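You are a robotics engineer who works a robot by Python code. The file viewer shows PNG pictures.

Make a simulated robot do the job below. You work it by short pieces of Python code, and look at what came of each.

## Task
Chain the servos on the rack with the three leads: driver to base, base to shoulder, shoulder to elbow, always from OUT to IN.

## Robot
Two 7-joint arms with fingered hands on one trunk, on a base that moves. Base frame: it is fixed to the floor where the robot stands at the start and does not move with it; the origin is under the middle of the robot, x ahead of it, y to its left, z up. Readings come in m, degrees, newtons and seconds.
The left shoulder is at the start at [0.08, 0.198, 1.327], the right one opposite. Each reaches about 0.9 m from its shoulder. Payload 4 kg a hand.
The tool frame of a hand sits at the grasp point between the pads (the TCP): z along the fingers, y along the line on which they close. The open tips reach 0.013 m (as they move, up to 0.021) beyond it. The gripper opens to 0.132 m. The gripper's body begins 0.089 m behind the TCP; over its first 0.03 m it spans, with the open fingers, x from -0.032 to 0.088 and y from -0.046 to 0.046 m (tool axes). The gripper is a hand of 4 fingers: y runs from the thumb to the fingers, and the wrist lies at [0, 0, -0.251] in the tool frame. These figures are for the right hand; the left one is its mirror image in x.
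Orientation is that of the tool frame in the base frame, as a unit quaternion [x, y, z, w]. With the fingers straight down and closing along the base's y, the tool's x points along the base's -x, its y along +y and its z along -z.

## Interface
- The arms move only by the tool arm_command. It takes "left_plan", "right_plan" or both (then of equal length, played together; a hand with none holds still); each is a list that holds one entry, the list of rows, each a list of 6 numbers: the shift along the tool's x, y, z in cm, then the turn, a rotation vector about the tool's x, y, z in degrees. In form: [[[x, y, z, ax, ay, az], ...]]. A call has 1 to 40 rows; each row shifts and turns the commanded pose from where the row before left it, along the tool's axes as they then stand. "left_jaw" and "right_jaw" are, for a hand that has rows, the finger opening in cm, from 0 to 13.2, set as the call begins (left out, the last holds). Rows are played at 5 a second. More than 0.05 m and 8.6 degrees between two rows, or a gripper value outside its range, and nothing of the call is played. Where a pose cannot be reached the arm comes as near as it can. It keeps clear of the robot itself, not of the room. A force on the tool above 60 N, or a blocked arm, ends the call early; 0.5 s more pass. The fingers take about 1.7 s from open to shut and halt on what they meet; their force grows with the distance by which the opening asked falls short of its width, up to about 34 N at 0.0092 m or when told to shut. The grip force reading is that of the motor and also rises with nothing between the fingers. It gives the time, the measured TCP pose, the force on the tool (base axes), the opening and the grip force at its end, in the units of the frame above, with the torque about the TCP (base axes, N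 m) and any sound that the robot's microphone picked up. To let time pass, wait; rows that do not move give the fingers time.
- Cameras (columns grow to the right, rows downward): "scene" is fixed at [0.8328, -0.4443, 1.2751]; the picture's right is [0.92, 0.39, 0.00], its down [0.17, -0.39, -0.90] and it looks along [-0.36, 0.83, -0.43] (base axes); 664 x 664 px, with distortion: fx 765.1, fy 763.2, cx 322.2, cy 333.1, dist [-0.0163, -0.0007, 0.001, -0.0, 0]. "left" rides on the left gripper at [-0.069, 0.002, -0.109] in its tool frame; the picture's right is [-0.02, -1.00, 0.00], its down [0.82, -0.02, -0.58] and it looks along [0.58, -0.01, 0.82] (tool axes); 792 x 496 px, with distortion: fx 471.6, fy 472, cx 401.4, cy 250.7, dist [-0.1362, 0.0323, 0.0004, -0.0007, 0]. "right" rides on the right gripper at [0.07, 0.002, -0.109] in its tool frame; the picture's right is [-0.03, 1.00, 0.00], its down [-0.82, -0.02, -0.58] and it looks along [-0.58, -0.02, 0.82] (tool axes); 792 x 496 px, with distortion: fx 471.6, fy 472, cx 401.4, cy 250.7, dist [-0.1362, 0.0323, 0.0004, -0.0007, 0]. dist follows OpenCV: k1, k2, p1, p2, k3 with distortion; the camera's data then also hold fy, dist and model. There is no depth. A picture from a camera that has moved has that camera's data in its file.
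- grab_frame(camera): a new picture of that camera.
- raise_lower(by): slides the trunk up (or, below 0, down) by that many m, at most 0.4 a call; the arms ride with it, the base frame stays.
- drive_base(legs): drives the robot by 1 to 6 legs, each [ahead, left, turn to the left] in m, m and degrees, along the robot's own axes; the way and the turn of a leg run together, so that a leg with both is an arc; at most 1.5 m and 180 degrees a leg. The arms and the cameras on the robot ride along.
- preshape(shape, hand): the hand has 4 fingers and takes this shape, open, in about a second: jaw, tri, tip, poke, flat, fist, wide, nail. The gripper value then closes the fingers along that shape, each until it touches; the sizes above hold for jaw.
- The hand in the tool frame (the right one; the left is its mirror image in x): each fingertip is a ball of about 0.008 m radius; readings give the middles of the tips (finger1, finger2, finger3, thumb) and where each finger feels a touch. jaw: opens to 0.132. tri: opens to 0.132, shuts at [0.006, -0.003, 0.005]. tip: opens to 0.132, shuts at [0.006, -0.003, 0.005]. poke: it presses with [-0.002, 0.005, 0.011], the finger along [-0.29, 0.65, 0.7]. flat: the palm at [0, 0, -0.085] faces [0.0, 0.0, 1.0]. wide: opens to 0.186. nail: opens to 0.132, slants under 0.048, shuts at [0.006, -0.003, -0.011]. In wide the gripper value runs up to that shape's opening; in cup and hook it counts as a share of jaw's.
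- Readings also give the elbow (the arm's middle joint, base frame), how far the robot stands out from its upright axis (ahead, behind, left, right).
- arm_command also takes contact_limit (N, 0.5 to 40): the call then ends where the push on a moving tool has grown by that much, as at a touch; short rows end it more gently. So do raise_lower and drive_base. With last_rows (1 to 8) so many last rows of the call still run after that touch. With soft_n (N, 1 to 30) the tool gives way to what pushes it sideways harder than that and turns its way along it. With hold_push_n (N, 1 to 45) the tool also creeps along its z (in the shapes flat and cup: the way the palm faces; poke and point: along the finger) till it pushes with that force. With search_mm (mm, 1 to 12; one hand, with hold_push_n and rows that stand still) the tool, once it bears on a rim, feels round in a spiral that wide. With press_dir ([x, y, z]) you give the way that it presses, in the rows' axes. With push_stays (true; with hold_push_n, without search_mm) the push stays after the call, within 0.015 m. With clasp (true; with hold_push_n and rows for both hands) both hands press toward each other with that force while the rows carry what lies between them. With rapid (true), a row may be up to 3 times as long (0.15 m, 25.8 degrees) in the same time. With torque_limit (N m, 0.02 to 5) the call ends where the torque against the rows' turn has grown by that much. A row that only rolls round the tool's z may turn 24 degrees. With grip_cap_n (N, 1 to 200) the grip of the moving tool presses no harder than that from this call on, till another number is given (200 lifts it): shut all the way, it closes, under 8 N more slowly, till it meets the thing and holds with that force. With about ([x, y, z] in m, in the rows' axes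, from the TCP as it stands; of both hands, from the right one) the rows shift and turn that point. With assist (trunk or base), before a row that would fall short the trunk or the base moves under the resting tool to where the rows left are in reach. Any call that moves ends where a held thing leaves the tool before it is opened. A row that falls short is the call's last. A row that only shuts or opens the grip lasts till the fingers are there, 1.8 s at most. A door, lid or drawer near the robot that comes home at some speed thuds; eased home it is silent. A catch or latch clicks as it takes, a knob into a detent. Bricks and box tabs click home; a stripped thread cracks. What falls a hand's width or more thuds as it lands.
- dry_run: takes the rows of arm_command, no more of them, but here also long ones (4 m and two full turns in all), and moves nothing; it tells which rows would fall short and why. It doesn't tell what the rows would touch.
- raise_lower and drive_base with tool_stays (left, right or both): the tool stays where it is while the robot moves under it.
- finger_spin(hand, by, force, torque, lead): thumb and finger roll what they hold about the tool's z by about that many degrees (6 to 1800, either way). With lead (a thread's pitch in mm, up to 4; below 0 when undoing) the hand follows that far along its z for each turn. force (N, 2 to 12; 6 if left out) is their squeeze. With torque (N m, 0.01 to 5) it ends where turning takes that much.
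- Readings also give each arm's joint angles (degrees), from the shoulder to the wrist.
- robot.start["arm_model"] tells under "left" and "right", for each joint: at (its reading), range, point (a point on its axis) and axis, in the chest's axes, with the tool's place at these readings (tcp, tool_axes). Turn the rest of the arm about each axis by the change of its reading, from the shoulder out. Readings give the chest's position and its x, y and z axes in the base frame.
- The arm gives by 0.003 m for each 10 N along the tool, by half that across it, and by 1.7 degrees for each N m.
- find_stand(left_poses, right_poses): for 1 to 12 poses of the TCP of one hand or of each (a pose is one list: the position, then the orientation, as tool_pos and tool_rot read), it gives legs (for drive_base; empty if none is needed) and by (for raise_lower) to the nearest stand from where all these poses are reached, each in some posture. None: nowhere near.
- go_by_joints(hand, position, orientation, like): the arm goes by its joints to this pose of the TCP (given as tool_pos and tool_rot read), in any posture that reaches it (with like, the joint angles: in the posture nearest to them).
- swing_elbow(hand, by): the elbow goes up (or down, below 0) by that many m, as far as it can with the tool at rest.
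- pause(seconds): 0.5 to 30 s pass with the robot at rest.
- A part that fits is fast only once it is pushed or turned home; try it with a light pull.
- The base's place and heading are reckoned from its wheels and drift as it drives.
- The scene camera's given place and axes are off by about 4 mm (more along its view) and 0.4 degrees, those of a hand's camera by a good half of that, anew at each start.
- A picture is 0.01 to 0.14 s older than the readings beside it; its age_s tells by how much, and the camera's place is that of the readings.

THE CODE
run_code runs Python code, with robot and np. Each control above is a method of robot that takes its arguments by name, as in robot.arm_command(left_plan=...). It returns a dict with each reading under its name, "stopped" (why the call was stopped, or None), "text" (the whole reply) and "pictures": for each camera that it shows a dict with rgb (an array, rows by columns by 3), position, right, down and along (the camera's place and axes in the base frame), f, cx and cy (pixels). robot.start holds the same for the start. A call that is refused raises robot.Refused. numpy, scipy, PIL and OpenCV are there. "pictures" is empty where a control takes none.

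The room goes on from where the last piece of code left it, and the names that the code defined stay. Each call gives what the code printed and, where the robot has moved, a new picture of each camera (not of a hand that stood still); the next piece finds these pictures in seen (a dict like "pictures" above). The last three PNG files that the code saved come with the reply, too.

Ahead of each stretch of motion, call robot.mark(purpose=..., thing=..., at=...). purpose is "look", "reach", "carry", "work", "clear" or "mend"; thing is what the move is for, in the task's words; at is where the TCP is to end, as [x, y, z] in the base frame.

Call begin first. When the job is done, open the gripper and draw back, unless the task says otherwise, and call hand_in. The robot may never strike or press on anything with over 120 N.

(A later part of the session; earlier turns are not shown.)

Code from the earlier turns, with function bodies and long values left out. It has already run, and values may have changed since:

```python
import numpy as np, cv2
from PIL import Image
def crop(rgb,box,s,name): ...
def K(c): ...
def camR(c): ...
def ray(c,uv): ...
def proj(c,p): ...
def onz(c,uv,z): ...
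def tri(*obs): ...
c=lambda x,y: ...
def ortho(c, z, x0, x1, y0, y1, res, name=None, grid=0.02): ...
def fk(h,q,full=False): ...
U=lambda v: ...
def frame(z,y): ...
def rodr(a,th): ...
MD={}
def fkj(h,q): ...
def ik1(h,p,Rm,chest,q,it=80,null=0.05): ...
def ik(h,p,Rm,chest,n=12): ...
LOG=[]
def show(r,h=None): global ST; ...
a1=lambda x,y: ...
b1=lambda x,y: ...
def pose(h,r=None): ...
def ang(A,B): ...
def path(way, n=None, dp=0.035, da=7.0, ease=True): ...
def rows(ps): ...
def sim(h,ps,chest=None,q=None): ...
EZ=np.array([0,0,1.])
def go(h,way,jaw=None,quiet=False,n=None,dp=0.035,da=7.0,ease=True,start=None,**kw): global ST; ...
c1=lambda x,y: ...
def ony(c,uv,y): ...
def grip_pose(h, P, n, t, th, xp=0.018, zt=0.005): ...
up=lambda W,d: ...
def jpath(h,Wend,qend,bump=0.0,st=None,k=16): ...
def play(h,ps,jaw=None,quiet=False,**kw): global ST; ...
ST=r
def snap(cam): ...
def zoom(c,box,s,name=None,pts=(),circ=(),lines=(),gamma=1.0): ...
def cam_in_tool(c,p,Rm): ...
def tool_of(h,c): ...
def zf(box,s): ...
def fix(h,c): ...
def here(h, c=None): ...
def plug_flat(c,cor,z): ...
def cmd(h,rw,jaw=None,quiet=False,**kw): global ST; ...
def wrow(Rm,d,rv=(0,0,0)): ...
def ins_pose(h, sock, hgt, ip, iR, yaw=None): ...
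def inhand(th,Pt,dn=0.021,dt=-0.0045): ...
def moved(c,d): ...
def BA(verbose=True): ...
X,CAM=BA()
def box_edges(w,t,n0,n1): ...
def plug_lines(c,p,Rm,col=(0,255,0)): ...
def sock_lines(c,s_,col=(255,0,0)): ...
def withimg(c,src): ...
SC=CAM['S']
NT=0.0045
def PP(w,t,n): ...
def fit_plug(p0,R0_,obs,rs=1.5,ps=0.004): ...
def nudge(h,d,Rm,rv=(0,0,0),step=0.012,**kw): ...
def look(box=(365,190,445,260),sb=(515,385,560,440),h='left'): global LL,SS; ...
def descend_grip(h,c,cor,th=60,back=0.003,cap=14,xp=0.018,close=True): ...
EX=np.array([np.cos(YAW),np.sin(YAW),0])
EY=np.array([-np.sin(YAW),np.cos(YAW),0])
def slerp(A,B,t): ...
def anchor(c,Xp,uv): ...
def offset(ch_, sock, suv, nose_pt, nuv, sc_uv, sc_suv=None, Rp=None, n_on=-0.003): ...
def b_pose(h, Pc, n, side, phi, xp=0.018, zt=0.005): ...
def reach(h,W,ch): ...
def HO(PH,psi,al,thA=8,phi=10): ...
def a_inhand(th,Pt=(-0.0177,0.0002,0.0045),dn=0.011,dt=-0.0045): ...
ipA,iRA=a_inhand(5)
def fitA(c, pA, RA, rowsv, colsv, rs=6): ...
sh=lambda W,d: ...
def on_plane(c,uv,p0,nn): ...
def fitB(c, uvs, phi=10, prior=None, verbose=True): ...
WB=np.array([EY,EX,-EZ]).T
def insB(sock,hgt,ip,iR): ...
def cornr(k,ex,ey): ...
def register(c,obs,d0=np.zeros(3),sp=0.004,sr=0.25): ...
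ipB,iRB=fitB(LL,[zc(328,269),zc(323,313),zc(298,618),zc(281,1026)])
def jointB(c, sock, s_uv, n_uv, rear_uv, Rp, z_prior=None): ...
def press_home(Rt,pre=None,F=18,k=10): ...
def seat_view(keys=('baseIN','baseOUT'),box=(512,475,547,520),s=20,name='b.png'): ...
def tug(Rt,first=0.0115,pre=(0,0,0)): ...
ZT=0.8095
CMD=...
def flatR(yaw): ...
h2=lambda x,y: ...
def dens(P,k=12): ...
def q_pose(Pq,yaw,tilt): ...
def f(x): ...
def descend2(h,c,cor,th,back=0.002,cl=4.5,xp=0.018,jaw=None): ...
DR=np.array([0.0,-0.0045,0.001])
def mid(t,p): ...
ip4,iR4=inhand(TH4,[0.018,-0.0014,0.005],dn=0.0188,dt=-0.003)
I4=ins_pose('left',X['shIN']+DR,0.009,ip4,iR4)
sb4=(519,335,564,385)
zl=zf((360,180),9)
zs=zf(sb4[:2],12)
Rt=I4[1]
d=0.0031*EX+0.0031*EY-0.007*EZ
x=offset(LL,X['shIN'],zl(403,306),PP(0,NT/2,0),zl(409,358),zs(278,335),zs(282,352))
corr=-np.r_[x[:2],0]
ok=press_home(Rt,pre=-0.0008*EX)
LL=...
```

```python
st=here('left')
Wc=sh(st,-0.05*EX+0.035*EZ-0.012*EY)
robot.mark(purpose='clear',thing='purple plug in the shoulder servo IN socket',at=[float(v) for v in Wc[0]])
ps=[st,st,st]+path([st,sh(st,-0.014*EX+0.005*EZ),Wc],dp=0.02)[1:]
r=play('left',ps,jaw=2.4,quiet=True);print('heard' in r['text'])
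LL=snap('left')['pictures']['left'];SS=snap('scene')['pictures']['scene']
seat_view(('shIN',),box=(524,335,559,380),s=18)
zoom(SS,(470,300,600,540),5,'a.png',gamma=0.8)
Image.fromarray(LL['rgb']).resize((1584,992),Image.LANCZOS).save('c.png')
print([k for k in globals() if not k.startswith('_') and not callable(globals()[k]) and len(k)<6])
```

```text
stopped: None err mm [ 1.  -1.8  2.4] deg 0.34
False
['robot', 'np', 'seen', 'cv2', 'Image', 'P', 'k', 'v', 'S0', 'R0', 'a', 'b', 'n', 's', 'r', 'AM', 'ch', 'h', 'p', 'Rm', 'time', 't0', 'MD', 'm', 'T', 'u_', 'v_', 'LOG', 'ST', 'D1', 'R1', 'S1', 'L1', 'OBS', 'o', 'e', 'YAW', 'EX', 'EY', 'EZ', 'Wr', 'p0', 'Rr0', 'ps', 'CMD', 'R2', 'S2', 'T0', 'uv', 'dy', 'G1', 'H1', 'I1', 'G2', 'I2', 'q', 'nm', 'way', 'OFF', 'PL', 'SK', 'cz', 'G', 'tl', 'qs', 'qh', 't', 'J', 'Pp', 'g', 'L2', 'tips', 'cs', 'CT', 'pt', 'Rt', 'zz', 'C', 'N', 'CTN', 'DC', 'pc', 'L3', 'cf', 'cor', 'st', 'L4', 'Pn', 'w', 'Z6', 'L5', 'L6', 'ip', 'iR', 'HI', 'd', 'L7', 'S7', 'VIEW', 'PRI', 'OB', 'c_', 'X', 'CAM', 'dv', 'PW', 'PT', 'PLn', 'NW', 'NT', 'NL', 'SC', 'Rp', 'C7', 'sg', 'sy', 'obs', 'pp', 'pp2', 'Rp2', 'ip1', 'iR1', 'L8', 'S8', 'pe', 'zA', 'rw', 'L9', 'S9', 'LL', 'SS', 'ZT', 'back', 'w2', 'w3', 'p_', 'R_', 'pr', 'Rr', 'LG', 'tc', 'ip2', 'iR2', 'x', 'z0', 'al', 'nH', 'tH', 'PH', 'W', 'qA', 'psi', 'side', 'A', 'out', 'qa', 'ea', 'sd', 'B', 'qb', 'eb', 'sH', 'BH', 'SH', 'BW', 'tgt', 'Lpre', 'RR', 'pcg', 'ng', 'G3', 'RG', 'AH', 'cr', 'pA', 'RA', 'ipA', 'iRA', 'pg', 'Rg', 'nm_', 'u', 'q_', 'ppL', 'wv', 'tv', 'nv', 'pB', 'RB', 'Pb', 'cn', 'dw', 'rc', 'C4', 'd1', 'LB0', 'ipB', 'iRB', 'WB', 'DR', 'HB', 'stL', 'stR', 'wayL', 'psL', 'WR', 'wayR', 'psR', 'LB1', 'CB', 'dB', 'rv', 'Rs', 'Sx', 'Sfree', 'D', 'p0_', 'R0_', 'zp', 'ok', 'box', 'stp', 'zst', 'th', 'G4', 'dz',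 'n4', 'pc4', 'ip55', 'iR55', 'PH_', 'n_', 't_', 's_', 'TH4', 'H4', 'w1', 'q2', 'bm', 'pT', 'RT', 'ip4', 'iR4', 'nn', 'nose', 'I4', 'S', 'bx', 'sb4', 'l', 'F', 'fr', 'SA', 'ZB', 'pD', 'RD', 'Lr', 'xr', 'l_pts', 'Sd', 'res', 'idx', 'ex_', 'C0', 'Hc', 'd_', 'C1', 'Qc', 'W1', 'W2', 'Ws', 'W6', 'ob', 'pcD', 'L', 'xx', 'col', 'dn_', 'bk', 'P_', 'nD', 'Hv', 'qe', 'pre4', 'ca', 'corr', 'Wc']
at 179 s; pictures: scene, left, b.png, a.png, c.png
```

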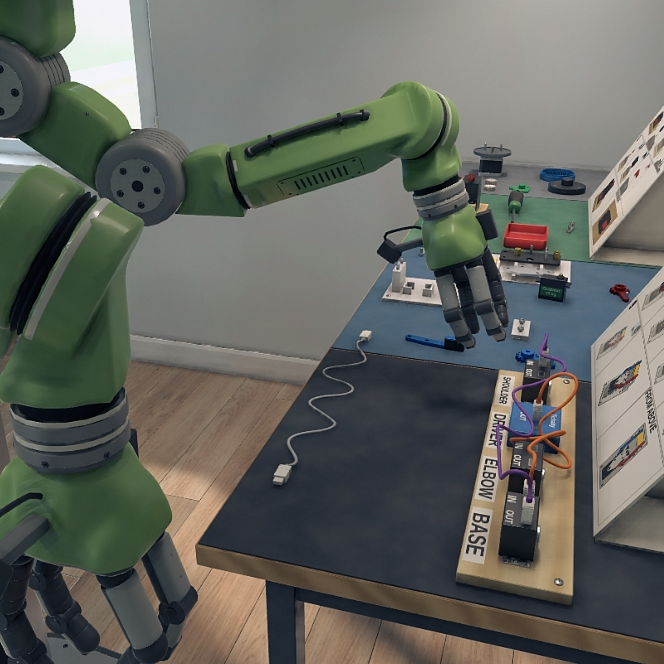

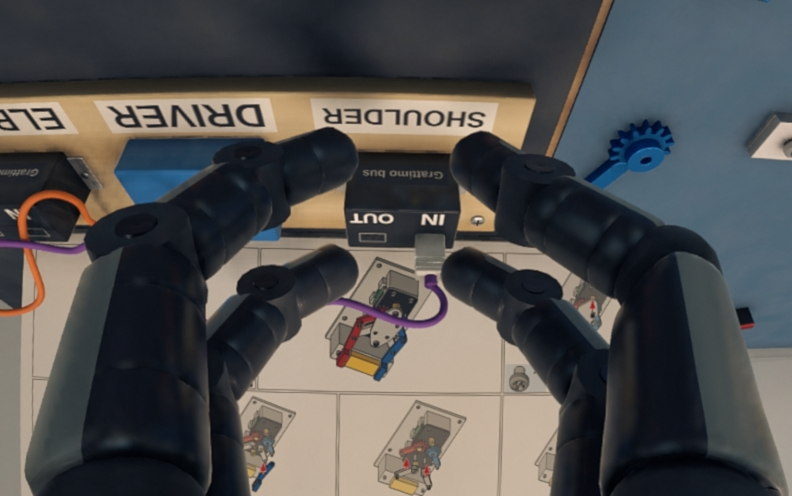

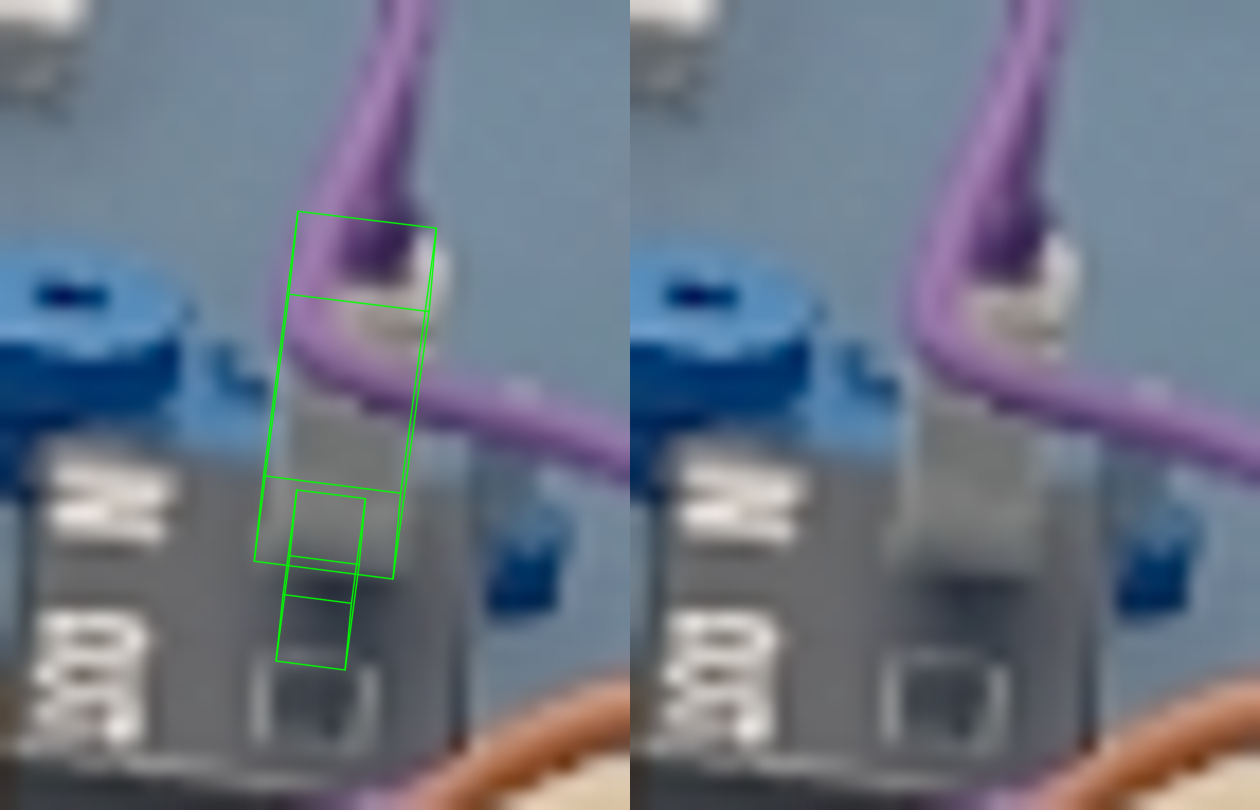

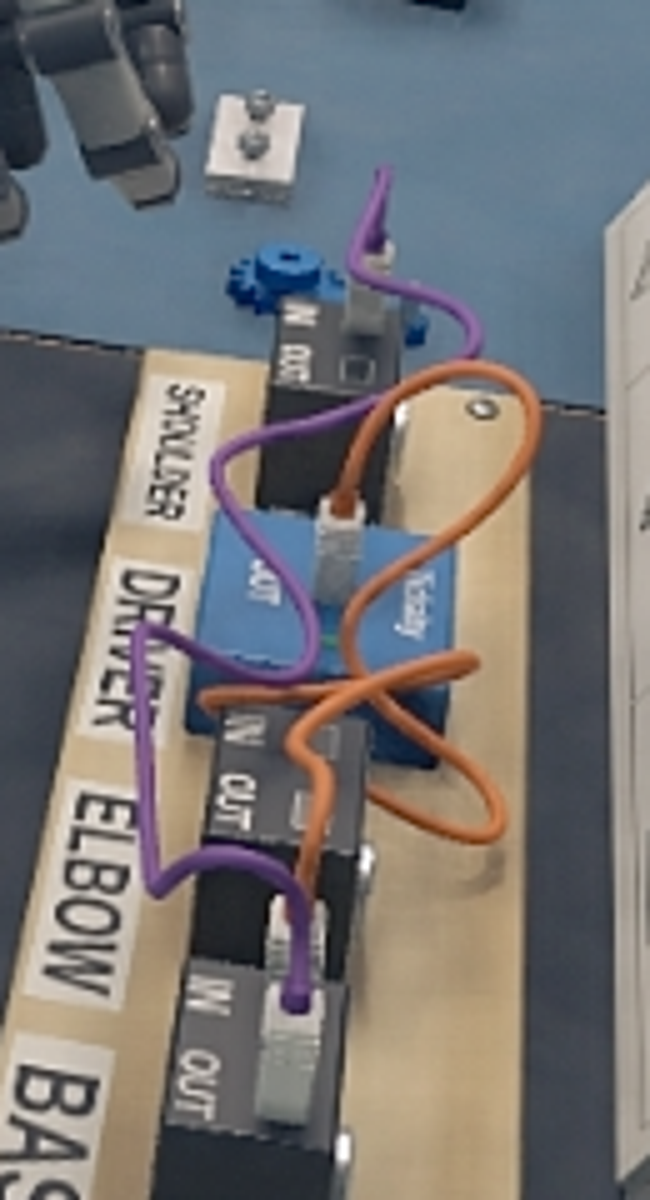

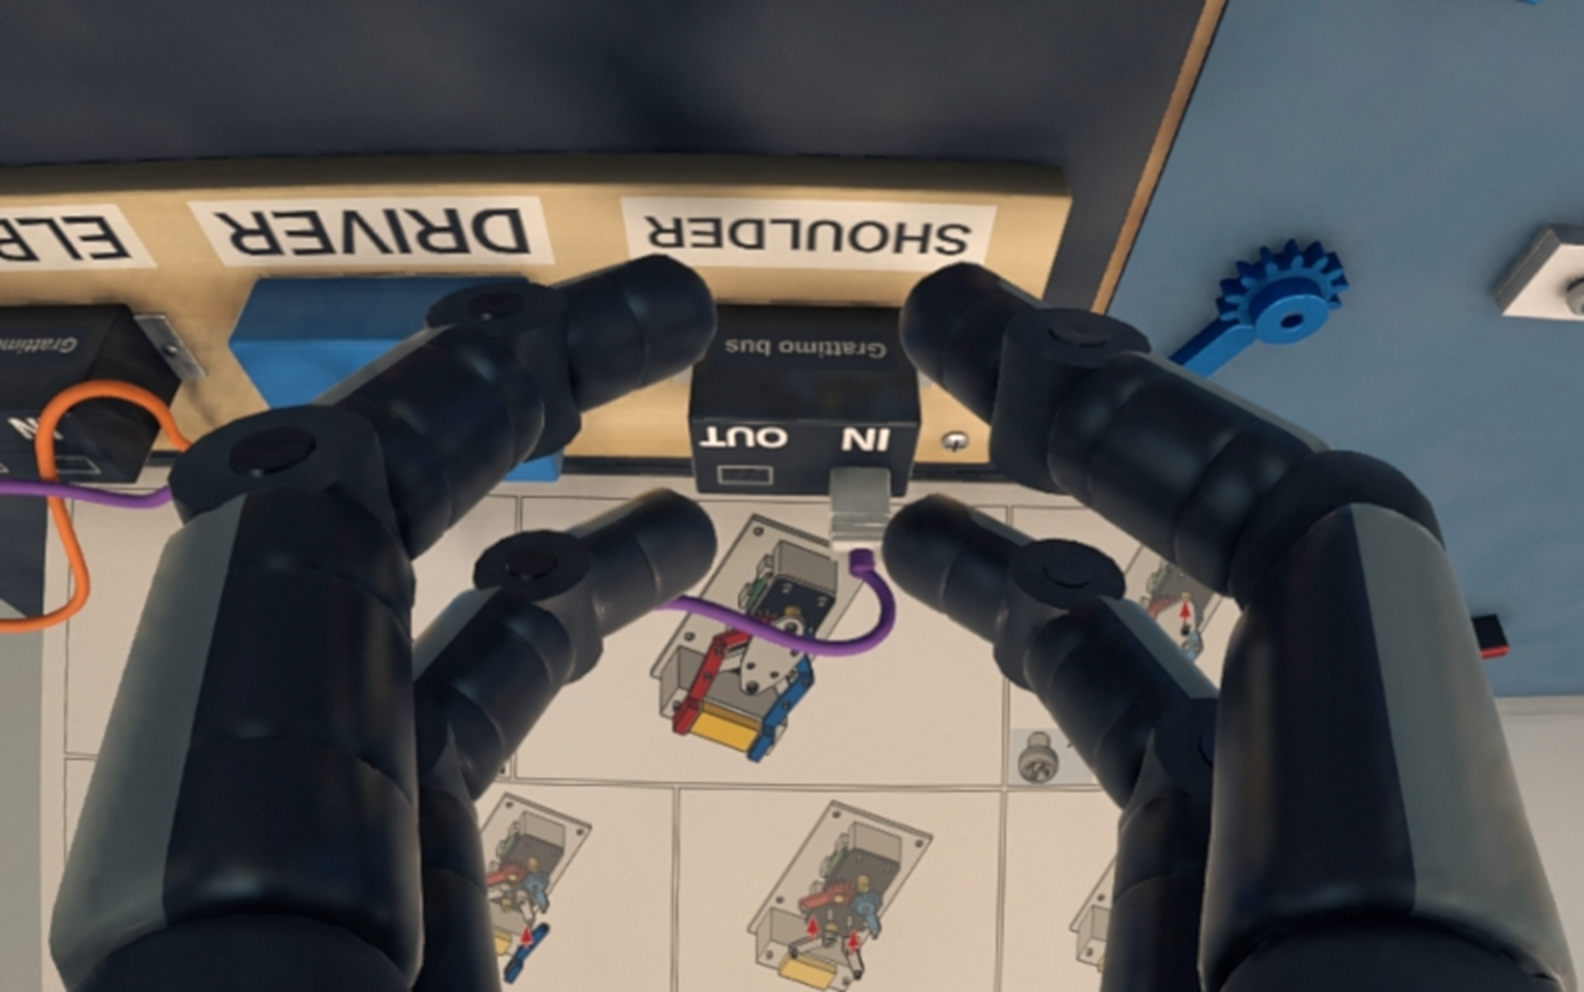

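```python
Lr,xr=register(LL,[(X['shOUT'],h2(745,475)),(X['screw2'],h2(955,441)),(X['es'],h2(171,349))],d0=-DR)
LC4,SC4=Lr,SS
z_=zf((470,300),5)
sc_pts=[z_(*p) for p in [(377,235),(381,200),(386,175),(380,195),(368,222),(357,250),(360,275),(385,286),(420,295),(455,310),(476,340),(465,365),(425,385),(380,402),(320,420),(260,437),(225,452),(215,472),(228,505),(262,552),(295,597),(313,640),(305,672),(275,678),(235,668),(190,647),(150,629),(138,640),(140,700),(146,780),(150,860),(156,892),(180,868),(215,852)]]
Sd=dens(sc_pts)
def match(c,l_pts,Sd,tol=1.1):
    for uv in l_pts:
        res=[tri((c,uv),(SC,tuple(s_))) for s_ in Sd];e=np.array([sum(x[1]) for x in res])
        idx=[i for i in range(1,len(e)-1) if e[i]<=e[i-1] and e[i]<e[i+1] and e[i]<tol]
        print(np.round(np.array(uv)*2),[(i//12,rk(res[i][0])) for i in idx])
rk=lambda p:[round(float(v)*1e3,1) for v in ((p-X['shOUT'])@EX,(p-X['shOUT'])@EY,p[2]-X['shOUT'][2])]
match(Lr,[h2(*p) for p in [(865,570),(886,605),(875,638),(835,650),(790,642),(750,628),(710,612),(668,603),(160,498),(100,494),(50,488),(0,487)]],Sd)
print('elbIN',rk(X['elbIN']),'drv',rk(X['drvOUT']))
so=dens([z_(*p) for p in [(345,500),(355,450),(385,400),(430,372),(480,368),(520,385),(535,425),(520,475),(480,520),(420,558),(370,590),(350,625),(353,665),(380,700),(440,745),(485,790),(498,825),(475,838),(430,825),(375,795)]])
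so2=dens([z_(*p) for p in [(308,890),(318,830),(322,785),(308,762),(295,745),(305,722),(345,700),(400,675),(455,660),(475,663),(455,675),(400,682),(340,690),(280,693),(225,694),(207,698),(212,710)]])
print('orange');match(Lr,[h2(*p) for p in [(180,440),(155,402),(105,387),(62,402),(45,445),(52,500),(72,550),(82,595),(60,620),(10,627)]],so2)
```

```text
camera shift mm [ 1.02  2.07 -0.49] deg [0.1  0.07 0.08] res [-0.1  0.1  0.1 -0.1  0.  -0. ]
[864. 570.] [(0, [0.4, 26.6, 23.6]), (3, [-2.0, 26.3, 24.7])]
[886. 604.] [(0, [1.0, 30.7, 31.2]), (2, [0.5, 30.7, 31.6])]
[874. 638.] [(1, [1.3, 28.2, 38.6])]
[834. 650.] [(1, [1.1, 20.0, 41.9]), (1, [1.1, 20.0, 41.8])]
[790. 642.] [(0, [0.6, 10.7, 40.3]), (2, [0.2, 10.7, 40.6])]
[750. 628.] [(0, [0.1, 2.6, 38.0]), (2, [-1.4, 2.6, 38.5])]
[710. 612.] [(3, [-3.3, -5.5, 36.0])]
[668. 602.] [(3, [-3.3, -14.3, 34.1]), (5, [4.7, -15.3, 30.1]), (7, [24.9, -18.0, 20.0])]
[160. 498.] [(16, [-23.8, -116.3, 24.3]), (16, [-22.3, -117.6, 23.3]), (16, [-20.4, -119.2, 22.0]), (17, [-18.1, -121.2, 20.4]), (17, [-14.4, -124.4, 18.0]), (18, [-11.1, -127.2, 15.8])]
[100. 494.] [(20, [-3.3, -148.8, 10.7])]
[ 50. 488.] [(21, [-6.6, -159.3, 11.4])]
[ -0. 486.] [(22, [-12.1, -166.6, 15.1])]
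elbIN [-0.0, -163.0, 0.1] drv [0.0, -81.5, -13.0]
orange
[180. 440.] [(5, [0.8, -137.8, -7.9]), (13, [-1.8, -135.6, -6.0])]
[154. 402.] [(2, [2.4, -150.6, -20.7]), (4, [-4.6, -143.9, -14.7]), (15, [-13.9, -136.2, -8.0])]
[104. 386.] [(1, [1.2, -165.7, -24.4]), (16, [-22.0, -143.1, -5.8])]
[ 62. 402.] [(0, [0.9, -175.6, -19.3]), (16, [-22.4, -151.4, -1.0])]
[ 44. 444.] [(2, [2.1, -175.3, -6.7]), (15, [-14.6, -158.0, 5.3])]
[ 52. 500.] [(5, [1.3, -164.9, 9.8]), (13, [-1.0, -162.7, 11.2])]
[ 72. 550.] [(7, [12.2, -163.5, 17.2]), (11, [12.6, -164.0, 16.8])]
[ 82. 594.] [(8, [22.8, -164.8, 24.1]), (9, [24.7, -166.6, 23.0])]
[ 60. 620.] [(9, [26.6, -171.7, 28.9])]
[ 10. 626.] [(8, [22.1, -180.3, 33.6]), (9, [24.4, -182.3, 32.8])]
at 179 s; pictures: none, as the robot has not moved
```

```python
ch=np.array(ST['chest position']);qR=np.array(ST['right_joint angles'],float)
print(ch,qR,ST['left_joint angles'],'WB',WB.round(2).tolist(),'ipB',ipB,iRB.round(3).tolist(),'ipA',ipA,iRA.round(3).tolist())
ng=np.array([np.cos(np.radians(-83)),np.sin(np.radians(-83)),0]);pcg=np.array([0.5384,0.1537,ZT+0.001])+DR
G5=grip_pose('right',pcg+0.0072*ng,ng,EZ,5)
print('pick',G5[0].round(3),round(reach('right',G5,ch),3),ik('right',*G5,ch))
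for PH_ in [(0.58,0.15,0.885),(0.61,0.15,0.885),(0.58,0.19,0.885),(0.62,0.19,0.885)]:
  for al_ in (20,30,40):
    n_,t_,s_=HO(np.array(PH_),0,al_)
    A=grip_pose('right',np.array(PH_)+0.0045*t_,n_,t_,5)
    B=b_pose('left',np.array(PH_)-0.0127*n_,n_,s_,10)
    ia=[o for o in ik('right',*A,ch,8) if o[1][5]>0];ib=[o for o in ik('left',*B,ch,8) if o[1][5]<0]
    print(PH_,al_,'R',round(reach('right',A,ch),3),ia[:1],'L',ib[:1],'Lwrist z',round((B[0]-0.251*B[1][:,2])[2],3))
IB=insB(X['shOUT']+DR,0.008,ipB,iRB);print(IB[0],ik('left',*IB,ch))
```

```text
[0.1755 0.0543 1.3216] [  4.2 -34.4  66.7  80.4 116.8 145.9 -70.3] [21.5, -25.7, 67.1, 66.5, 38.6, -104.4, -72.0] WB [[-0.1, 0.99, -0.0], [0.99, 0.1, -0.0], [0.0, 0.0, -1.0]] ipB [ 0.023  -0.0016  0.027 ] [[0.986, -0.001, 0.169], [0.009, 0.999, -0.044], [-0.169, 0.045, 0.985]] ipA [-0.0071  0.0002  0.0099] [[0.0, 0.087, 0.996], [-1.0, 0.0, 0.0], [0.0, -0.996, 0.087]]
pick [0.541 0.125 0.818] 0.481 [(33, [-46, -12, 53, 58, 130, 128, -8]), (32, [-46, -16, 63, 49, 39, -123, -99])]
(0.58, 0.15, 0.885) 20 R 0.44 [(19, [-32, -11, 48, 75, 144, 134, -19])] L [(16, [25, -26, 72, 31, 122, -147, -51])] Lwrist z 0.977
(0.58, 0.15, 0.885) 30 R 0.433 [(7, [-26, -8, 35, 87, 157, 130, -19])] L [(19, [22, -31, 75, 41, 113, -144, -46])] Lwrist z 1.019
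(0.58, 0.15, 0.885) 40 R 0.437 [] L [(19, [18, -35, 76, 51, 105, -143, -40])] Lwrist z 1.057
(0.61, 0.15, 0.885) 20 R 0.463 [(18, [-30, -6, 48, 68, 146, 132, -20])] L [(19, [23, -18, 65, 30, 120, -144, -51])] Lwrist z 0.977
(0.61, 0.15, 0.885) 30 R 0.457 [(5, [-24, -4, 36, 79, 158, 129, -20])] L [(22, [20, -23, 71, 37, 111, -141, -47])] Lwrist z 1.019
(0.61, 0.15, 0.885) 40 R 0.461 [] L [(21, [16, -27, 74, 44, 103, -140, -42])] Lwrist z 1.057
(0.58, 0.19, 0.885) 20 R 0.46 [(18, [-37, -4, 44, 72, 145, 131, -13])] L [(9, [31, -21, 76, 18, 123, -154, -51])] Lwrist z 0.977
(0.58, 0.19, 0.885) 30 R 0.451 [(5, [-32, -3, 31, 85, 158, 127, -12])] L [(13, [28, -28, 80, 29, 115, -150, -48])] Lwrist z 1.019
(0.58, 0.19, 0.885) 40 R 0.45 [] L [(12, [24, -33, 82, 40, 106, -148, -43])] Lwrist z 1.057
(0.62, 0.19, 0.885) 20 R 0.49 [(16, [-34, 2, 43, 64, 148, 128, -15])] L [(13, [28, -10, 65, 20, 122, -150, -52])] Lwrist z 0.977
(0.62, 0.19, 0.885) 30 R 0.481 [(4, [-29, 3, 32, 76, 160, 124, -14])] L [(17, [25, -17, 72, 27, 113, -146, -49])] Lwrist z 1.019
(0.62, 0.19, 0.885) 40 R 0.482 [] L [(18, [22, -22, 77, 34, 104, -144, -44])] Lwrist z 1.057
[0.7631 0.3745 0.8879] [(30, [18, 16, 50, 32, 52, -121, 31]), (25, [18, 28, 15, 65, 139, 137, 119])]
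at 179 s; pictures: none, as the robot has not moved
```

```python
PH=np.array([0.575,0.135,0.885]);AL=24
nH,tH,sH=HO(PH,0,AL);wH=-sH
AH=grip_pose('right',PH+0.0045*tH,nH,tH,5)
BH=b_pose('left',PH-0.0127*nH,nH,sH,10)
BW=sh(BH,-0.045*wH-0.085*nH)
stL=here('left',LL);RR=snap('right')['pictures']['right'];stR=here('right',RR)
qe,e=ik1('left',*BW,ch,[24,-28,75,35,116,-145,-48]);print(qe.round(0),e)
wayL=jpath('left',BW,qe,bump=0.0,st=stL)
H5=up(G5,0.03)
wayR=[stR,(np.array([0.56,-0.02,0.89]),slerp(stR[1],H5[1],0.6)),H5]
psL=path(wayL);psR=path(wayR);n=max(len(psL),len(psR))-1
psL=path(wayL,n=n);psR=path(wayR,n=n)
for (p,Rm),(p2,R2_) in list(zip(psL,psR))[::2]: print('L',p.round(3),'Lcam',(p+Rm@[-0.085,0,-0.109]).round(2),'Lwr',(p-0.251*Rm[:,2]).round(2),'R',p2.round(3))
d_=robot.dry_run(left_plan=[rows(psL)],right_plan=[rows(psR)])['text'];print(n,d_)
```

```text
[  37.  -41.   95.   14.  130. -164.  -42.] 64.73904323577798
L [0.688 0.398 0.894] Lcam [0.57 0.39 0.96] Lwr [0.59 0.39 1.13] R [ 0.579 -0.183  0.894]
L [0.668 0.377 0.875] Lcam [0.55 0.37 0.95] Lwr [0.59 0.4  1.11] R [ 0.576 -0.154  0.894]
L [0.631 0.338 0.853] Lcam [0.53 0.36 0.94] Lwr [0.59 0.41 1.09] R [ 0.57  -0.103  0.893]
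L [0.593 0.299 0.846] Lcam [0.5  0.34 0.94] Lwr [0.58 0.42 1.07] R [ 0.564 -0.051  0.891]
L [0.556 0.262 0.853] Lcam [0.47 0.33 0.94] Lwr [0.56 0.43 1.04] R [ 0.558 -0.001  0.888]
L [0.522 0.23  0.872] Lcam [0.45 0.32 0.95] Lwr [0.54 0.44 1.01] R [0.551 0.049 0.877]
L [0.496 0.206 0.899] Lcam [0.42 0.31 0.95] Lwr [0.51 0.44 0.99] R [0.545 0.098 0.859]
L [0.503 0.225 0.928] Lcam [0.43 0.33 0.98] Lwr [0.52 0.45 1.03] R [0.541 0.125 0.848]
14 left hand would fall short: row 13, 14 (row 13: the arm would meet the robot's body; short by 0.015 m and 4.0 degrees; the last pose is in reach with the trunk moved by 0.05 m; with assist the robot looks for a place from which the rows are in reach)
left fingertips at the last pose, as now bent (base frame): [[0.488, 0.213, 0.944], [0.524, 0.212, 0.943], [0.522, 0.228, 0.906], [0.486, 0.229, 0.908]]
right fingertips at the last pose, as now bent (base frame): [[0.525, 0.102, 0.844], [0.52, 0.138, 0.841], [0.56, 0.143, 0.841], [0.564, 0.107, 0.844]]
at 179 s; pictures: scene
```

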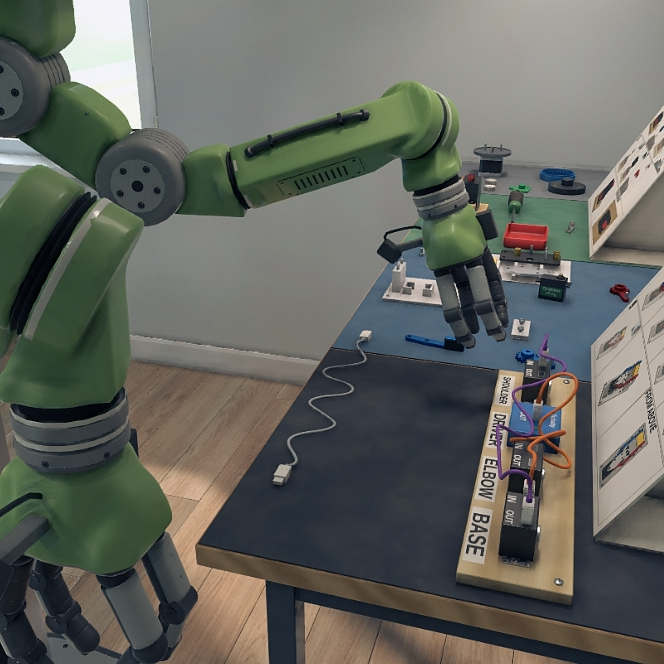

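```python
def marg(h,W,q0):
    q,e=ik1(h,*W,ch,q0,60);m=MD[h];return (int(np.min(np.minimum(q-m['lo'],m['hi']-q))) if e<1 else -99),q
for PH_ in [(0.59,0.14,0.885),(0.62,0.145,0.885)]:
  for psi_ in (0,-12,-24):
   for al_ in (22,30):
    n_,t_,s_=HO(np.array(PH_),psi_,al_)
    A=grip_pose('right',np.array(PH_)+0.0045*t_,n_,t_,5)
    B=b_pose('left',np.array(PH_)-0.0127*n_,n_,s_,10)
    ma,qa=marg('right',A,[-30,-8,45,72,146,130,-20]);mb,qb=marg('left',B,[23,-22,68,35,115,-140,-50]);mw,qw=marg('left',sh(B,0.045*s_-0.07*n_),qb)
    print(PH_,psi_,al_,'R',ma,qa.round().astype(int),'L',mb,'Lwait',mw,qw.round().astype(int))
```

```text
(0.59, 0.14, 0.885) 0 22 R 17 [-29 -10  47  76 147 134 -21] L 20 Lwait -99 [  35  -35   95   14  127 -163  -46]
(0.59, 0.14, 0.885) 0 30 R 7 [-24  -6  33  87 156 132 -22] L 22 Lwait -99 [  32  -43   95   30  124 -163  -38]
(0.59, 0.14, 0.885) -12 22 R 17 [-28  -8  51  67 147 135 -35] L 31 Lwait 8 [  39  -51   84   48  127 -155  -42]
(0.59, 0.14, 0.885) -12 30 R 8 [-24  -5  41  75 156 135 -36] L 30 Lwait 10 [  35  -53   80   63  122 -154  -34]
(0.59, 0.14, 0.885) -24 22 R 17 [-28  -6  55  58 146 137 -48] L 34 Lwait 17 [  43  -48   51   88  126 -147  -35]
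(0.59, 0.14, 0.885) -24 30 R 10 [-24  -4  49  61 154 137 -51] L 33 Lwait 17 [  38  -48   49   98  119 -144  -29]
(0.62, 0.145, 0.885) 0 22 R 15 [-28  -4  45  70 148 131 -21] L 22 Lwait 3 [  33  -26   88   13  126 -160  -46]
(0.62, 0.145, 0.885) 0 30 R 6 [-23  -1  33  80 158 130 -22] L 24 Lwait 2 [  30  -34   92   25  121 -158  -41]
(0.62, 0.145, 0.885) -12 22 R 15 [-27  -2  49  61 148 133 -35] L 34 Lwait 12 [  37  -42   79   46  125 -151  -42]
(0.62, 0.145, 0.885) -12 30 R 7 [-23   1  39  68 157 133 -37] L 32 Lwait 13 [  33  -45   78   58  120 -150  -35]
(0.62, 0.145, 0.885) -24 22 R 16 [-27   2  51  53 147 135 -49] L 36 Lwait 23 [  39  -42   48   86  122 -141  -36]
(0.62, 0.145, 0.885) -24 30 R 8 [-23   4  44  57 155 136 -51] L 35 Lwait 22 [  34  -43   50   93  115 -139  -30]
at 179 s; pictures: none, as the robot has not moved
```

```python
PH=np.array([0.61,0.145,0.885]);AL=23
nH,tH,sH=HO(PH,-14,AL);wH=-sH;print(np.cross(tH,nH),wH)
AH=grip_pose('right',PH+0.0045*tH,nH,tH,5)
BH=b_pose('left',PH-0.0127*nH,nH,sH,10)
BW=sh(BH,-0.044*wH-0.075*nH)
qe,e=ik1('left',*BW,ch,[37,-42,79,46,125,-151,-42]);print(qe.round(0),e)
wayL=[stL,(np.array([0.635,0.345,0.915]),slerp(stL[1],BW[1],0.4)),BW]
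psL=path(wayL);psR=path(wayR);n=max(len(psL),len(psR))-1
psL=path(wayL,n=n);psR=path(wayR,n=n)
S=sim('left',psL)
for (p,Rm),(p2,R2_),s_ in list(zip(psL,psR,S))[::2]: print('L',p.round(3),'Lcam',(p+Rm@[-0.085,0,-0.109]).round(2),'Lwr',(p-0.251*Rm[:,2]).round(2),'R',p2.round(3),s_.round().astype(int))
d_=robot.dry_run(left_plan=[rows(psL)],right_plan=[rows(psR)])['text'];print(n,d_)
if 'every row' in d_:
    robot.mark(purpose='reach',thing='near plug of the grey lead (shoulder to elbow)',at=[float(v) for v in G5[0]])
    r=robot.arm_command(left_plan=[rows(psL)],right_plan=[rows(psR)],left_jaw=1.6,right_jaw=2.2);show(r);CMD.clear()
    RR=snap('right')['pictures']['right']
    u=proj(fix('right',RR),pcg);print(u);bx5=(int(u[0])-50,int(u[1])-60)
    zoom(RR,(bx5[0],bx5[1],bx5[0]+100,bx5[1]+110),8,'c.png',gamma=0.7);print(bx5)
```

```text
[0.9399 0.3415 0.    ] [0.9399 0.3415 0.    ]
[  39.  -47.   79.   52.  126. -152.  -40.] 2.077037090527612e-13
L [0.688 0.398 0.894] Lcam [0.57 0.39 0.96] Lwr [0.59 0.39 1.13] R [ 0.579 -0.183  0.894] [  22  -22   60   72   40 -108  -71    0]
L [0.675 0.387 0.901] Lcam [0.56 0.38 0.97] Lwr [0.59 0.41 1.14] R [ 0.575 -0.149  0.894] [  25  -22   61   72   52 -116  -67    0]
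L [0.649 0.36  0.912] Lcam [0.54 0.38 0.99] Lwr [0.57 0.44 1.14] R [ 0.568 -0.087  0.893] [  31  -25   67   66   71 -127  -60    0]
L [0.619 0.327 0.917] Lcam [0.51 0.37 0.99] Lwr [0.55 0.46 1.12] R [ 0.561 -0.026  0.89 ] [  35  -29   73   60   88 -136  -54    0]
L [0.585 0.286 0.92 ] Lcam [0.48 0.34 0.99] Lwr [0.53 0.46 1.09] R [0.553 0.034 0.881] [  37  -35   77   55  104 -143  -48    0]
L [0.546 0.237 0.922] Lcam [0.44 0.31 0.98] Lwr [0.5  0.45 1.05] R [0.546 0.093 0.861] [  39  -43   80   52  118 -150  -42    0]
L [0.523 0.207 0.922] Lcam [0.42 0.29 0.97] Lwr [0.49 0.44 1.02] R [0.541 0.125 0.848] [  39  -47   80   52  126 -152  -40    0]
12 every row is in reach
left fingertips at the last pose, as now bent (base frame): [[0.51, 0.192, 0.939], [0.546, 0.199, 0.938], [0.54, 0.214, 0.9], [0.505, 0.207, 0.902]]
right fingertips at the last pose, as now bent (base frame): [[0.524, 0.102, 0.844], [0.52, 0.138, 0.84], [0.56, 0.143, 0.841], [0.564, 0.107, 0.844]]
time: 182.4
left_tool_pos: [0.5692, 0.2657, 0.9202]
left_tool_rot: [0.89, 0.091, 0.065, 0.442]
left_wrist_force: [0.1, 0.4, 0.0]
left_wrist_torque: [-0.04, 0.03, 0.0]
left_width: 0.0162
left_grip_force: 0.1
left_shape: tip
left_fingertips: [[-0.0176, 0.0162, 0.0053], [0.0176, 0.0152, 0.0049], [0.0182, -0.0169, 0.0051], [-0.0176, -0.016, 0.0051]]
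left_joint angles: [37.8, -42.7, 88.5, 43.7, 103.8, -139.3, -54.5]
left_elbow: [0.2773, 0.2723, 1.1127]
right_tool_pos: [0.5488, 0.0619, 0.8719]
right_tool_rot: [0.748, -0.662, 0.034, 0.034]
right_wrist_force: [0.0, -0.4, -0.3]
right_wrist_torque: [0.01, 0.0, -0.01]
right_width: 0.0231
right_grip_force: 0.1
right_shape: tip
right_fingertips: [[0.018, 0.0189, 0.0054], [-0.0176, 0.0196, 0.0051], [-0.0181, -0.0186, 0.0053], [0.0179, -0.0189, 0.0055]]
right_joint angles: [-37.9, -18.8, 53.6, 75.7, 113.4, 149.8, -32.2]
right_elbow: [0.3122, -0.0997, 1.0475]
left joints allow a turn about the tool's z of: [150.0, 0.0]
right joints allow a turn about the tool's z of: [210.0, -160.0]
the left upper arm leant on something, up to 106 N
trunk travel left (down, up): [-0.735, 0.105]
robot x, y, heading: [0.1773, 0.055, 0.4]
stands out: [0.438, 0.275, 0.456, 0.312]
chest position: [0.1762, 0.0556, 1.3249]
chest axes: [[1.0, 0.0056, -0.0011], [-0.0056, 1.0, -0.0008], [0.0011, 0.0008, 1.0]]
hardest press of base, trunk or arm so far: 106 N
stops so far: 1
stopped in row 11 (right hand): the arm was blocked; the commanded pose is now the measured one
[406.888  325.1929]
(356, 265)
at 182 s; hardest press of base, trunk or arm so far: 106 N; pictures: scene, right, left, c.png
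```

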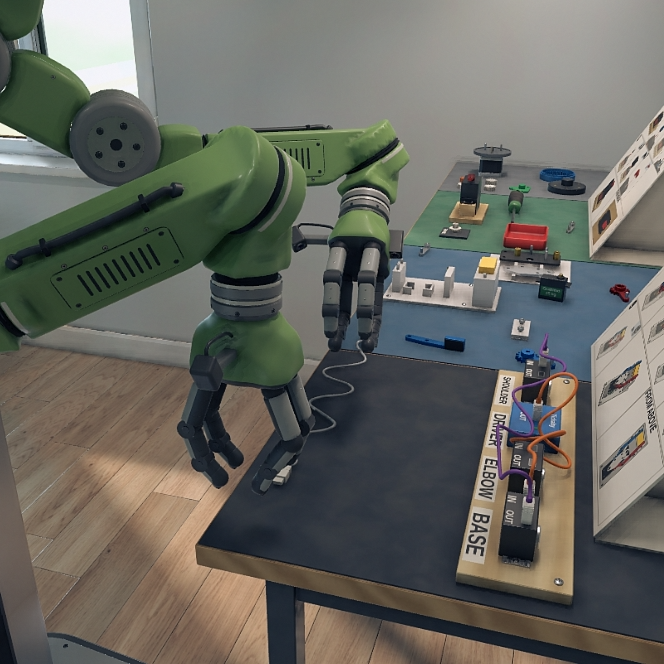

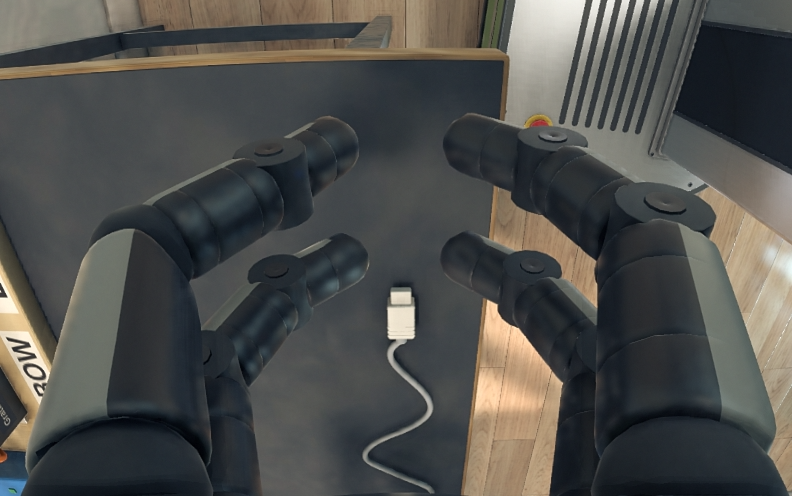

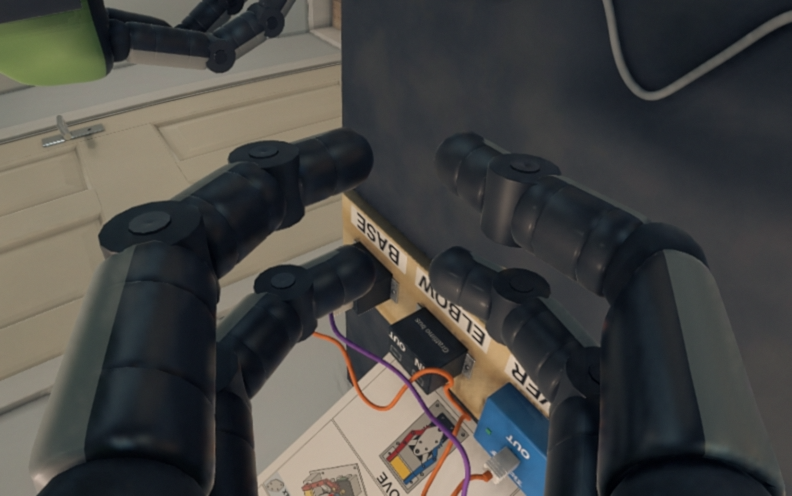

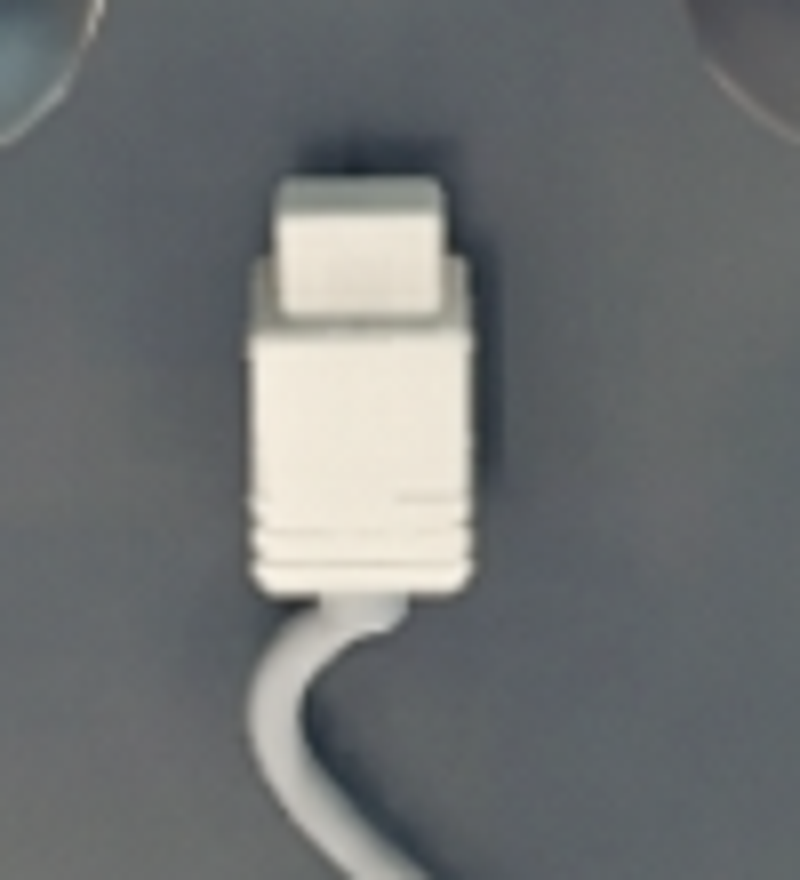

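```python
ch0=np.array(ST['chest position']);qL=np.array(ST['left_joint angles'],float)
for j in robot.start['arm_model']['left']['joints'] if 'joints' in robot.start['arm_model']['left'] else robot.start['arm_model']['left']: print(j if not isinstance(j,str) else (j,robot.start['arm_model']['left'][j]))
def risk(q): return np.sin(np.radians(q[0]))*np.sin(np.radians(-q[1]))
print('largest inward swing of the left upper arm seen so far',sorted([(round(risk(l['left_joint angles']),2),l['left_joint angles'][:3]) for l in LOG])[-6:])
for dy,dz in ((0,0),(0,0.08),(0.063,0),(0.063,0.06),(0.11,0)):
  ch=ch0+[0,dy,dz]
  for PH_ in [(0.62,0.14,0.885),(0.655,0.14,0.89)]:
    n_,t_,s_=HO(np.array(PH_),-3,24)
    A=grip_pose('right',np.array(PH_)+0.0045*t_,n_,t_,5)
    B=b_pose('left',np.array(PH_)-0.0127*n_,n_,s_,10)
    ma,qa=marg('right',A,[-30,-8,45,72,146,130,-20]);mb,qb=marg('left',B,[23,-22,68,35,115,-140,-50]);mw,qw=marg('left',sh(B,0.042*s_-0.06*n_),qb)
    print(dy,dz,PH_,'R',ma,round(reach('right',A,ch),2),'L',mb,round(risk(qb),2),'Lwait',mw,qw.round().astype(int),round(risk(qw),2),'ins reach',round(reach('left',IB,ch),3))
ch=ch0
```

```text
('at', [49.8, -36.08, 95.28, 57.01, 67.64, -156.76, 107.81])
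('range', [[-107.0, 107.0], [-66.0, 124.0], [-26.0, 95.0], [2.0, 147.0], [-164.0, 164.0], [-164.0, 164.0], [-172.0, 172.0]])
('point', [[0.077, 0.1957, 0.1006], [0.0772, 0.1958, 0.0006], [0.0136, 0.1205, -0.1354], [0.1188, 0.2448, -0.1901], [0.1855, 0.3239, -0.179], [0.3055, 0.4659, -0.0869], [0.3058, 0.4662, -0.1569]])
('axis', [[-0.0021, -0.0013, 1.0], [0.7638, -0.6454, 0.0008], [0.7638, -0.6454, 0.0008], [0.7638, -0.6454, 0.0008], [-0.5781, -0.6847, -0.4438], [-0.2673, -0.8262, 0.4959], [-0.0039, -0.0039, 1.0]])
('slides', [False, False, False, False, False, False, False])
('tcp', [0.3065, 0.4669, -0.3383])
('tool_axes', [[-1.0, 0.0005, -0.0039], [0.0005, 1.0, 0.0039], [0.0039, 0.0039, -1.0]])
largest inward swing of the left upper arm seen so far [(np.float64(0.34), [-37.9, 33.9, 14.5]), (np.float64(0.42), [37.8, -42.7, 88.5]), (np.float64(0.45), [49.7, -35.9, 96.3]), (np.float64(0.45), [49.8, -36.1, 95.4]), (np.float64(0.45), [49.8, -36.0, 95.3]), (np.float64(0.45), [49.8, -36.0, 95.3])]
0 0 (0.62, 0.14, 0.885) R 13 0.47 L 27 0.13 Lwait 10 [  31  -33   84   30  123 -154  -45] 0.28 ins reach 0.554
0 0 (0.655, 0.14, 0.89) R 12 0.5 L 29 0.07 Lwait 13 [  28  -24   77   29  122 -150  -44] 0.19 ins reach 0.554
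0 0.08 (0.62, 0.14, 0.885) R 5 0.51 L 34 0.06 Lwait 21 [  31  -22   65   28  111 -142  -62] 0.19 ins reach 0.586
0 0.08 (0.655, 0.14, 0.89) R 4 0.53 L 34 -0.01 Lwait 24 [  28  -14   58   28  111 -140  -61] 0.11 ins reach 0.586
0.063 0 (0.62, 0.14, 0.885) R 15 0.45 L 36 0.08 Lwait 21 [  21  -36   70   53  119 -142  -43] 0.22 ins reach 0.539
0.063 0 (0.655, 0.14, 0.89) R 14 0.48 L 39 0.05 Lwait 25 [  19  -28   69   47  117 -139  -44] 0.16 ins reach 0.539
0.063 0.06 (0.62, 0.14, 0.885) R 9 0.48 L 43 0.05 Lwait 30 [  21  -30   63   45  111 -134  -57] 0.18 ins reach 0.563
0.063 0.06 (0.655, 0.14, 0.89) R 8 0.5 L 40 0.02 Lwait 32 [  19  -22   60   41  110 -132  -57] 0.13 ins reach 0.563
0.11 0 (0.62, 0.14, 0.885) R 17 0.44 L 42 0.03 Lwait 31 [  13  -34   57   68  114 -132  -42] 0.13 ins reach 0.532
0.11 0 (0.655, 0.14, 0.89) R 15 0.47 L 43 0.02 Lwait 34 [  12  -28   60   58  113 -130  -44] 0.1 ins reach 0.532
at 182 s; hardest press of base, trunk or arm so far: 106 N; pictures: none, as the robot has not moved
```

```python
PH=np.array([0.665,0.135,0.885]);AL=23
nH,tH,sH=HO(PH,-4,AL);wH=-sH
AH=grip_pose('right',PH+0.0045*tH,nH,tH,5)
BH=b_pose('left',PH-0.0127*nH,nH,sH,10)
BW=sh(BH,-0.040*wH-0.062*nH)
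stL=here('left')
psL=path([stL,(stL[0]+[0.025,-0.012,0],slerp(stL[1],BW[1],0.15)),BW],dp=0.015,da=4)
S=sim('left',psL)
for (p,Rm),s_ in zip(psL,S): print('L',p.round(3),'Lwr',(p-0.251*Rm[:,2]).round(2),s_.round().astype(int))
print(marg('right',AH,[-30,-8,45,72,146,130,-20]))
d_=robot.dry_run(left_plan=[rows(psL)])['text'];print(d_)
if 'every row' in d_ and S[2:,1].min()>-36:
    robot.mark(purpose='mend',thing='left arm away from the trunk, to wait for the grey plug',at=[float(v) for v in BW[0]])
    r=play('left',psL);print([l for l in r['text'].split('\n') if 'leant' in l])
```

```text
L [0.568 0.266 0.92 ] Lwr [0.52 0.46 1.07] [  38  -38   78   53  109 -145  -47    0]
L [0.577 0.264 0.92 ] Lwr [0.53 0.46 1.07] [  37  -36   77   52  110 -144  -46    0]
L [0.592 0.257 0.92 ] Lwr [0.55 0.46 1.06] [  35  -32   75   49  109 -143  -47    0]
L [0.594 0.249 0.92 ] Lwr [0.56 0.46 1.06] [  34  -30   76   45  111 -143  -47    0]
L [0.595 0.238 0.92 ] Lwr [0.57 0.45 1.05] [  33  -28   76   39  114 -145  -47    0]
L [0.596 0.224 0.919] Lwr [0.58 0.45 1.03] [  31  -25   75   35  117 -146  -46    0]
L [0.596 0.209 0.918] Lwr [0.59 0.44 1.02] [  29  -23   74   31  120 -147  -46    0]
L [0.596 0.2   0.917] Lwr [0.6  0.43 1.01] [  28  -21   73   30  121 -147  -46    0]
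(12, array([-23.0062,   5.9523,  40.2093,  61.5697, 151.3701, 129.3851, -28.7429]))
every row is in reach
left fingertips at the last pose, as now bent (base frame): [[0.58, 0.188, 0.932], [0.615, 0.189, 0.928], [0.613, 0.201, 0.9], [0.577, 0.201, 0.902]]
time: 184.2
left_tool_pos: [0.5966, 0.1998, 0.9176]
left_tool_rot: [0.834, 0.027, -0.024, 0.551]
left_wrist_force: [0.2, 0.0, 0.4]
left_wrist_torque: [0.0, 0.04, 0.01]
left_width: 0.0162
left_grip_force: 0.1
left_shape: tip
left_fingertips: [[-0.0176, 0.0162, 0.0053], [0.0176, 0.0152, 0.0049], [0.0182, -0.0169, 0.0051], [-0.0176, -0.016, 0.0051]]
left_joint angles: [27.2, -23.2, 79.8, 22.8, 117.0, -143.8, -51.0]
left_elbow: [0.3368, 0.2924, 1.1073]
left joints allow a turn about the tool's z of: [150.0, -230.0]
the left upper arm leant on something, up to 43 N
chest position: [0.1765, 0.0558, 1.3248]
hardest press of base, trunk or arm so far: 106 N
stops so far: 1
stopped: None err mm [ 0.8 -0.4  0.3] deg 0.54
['the left upper arm leant on something, up to 43 N']
at 184 s; hardest press of base, trunk or arm so far: 106 N; pictures: scene, left
```

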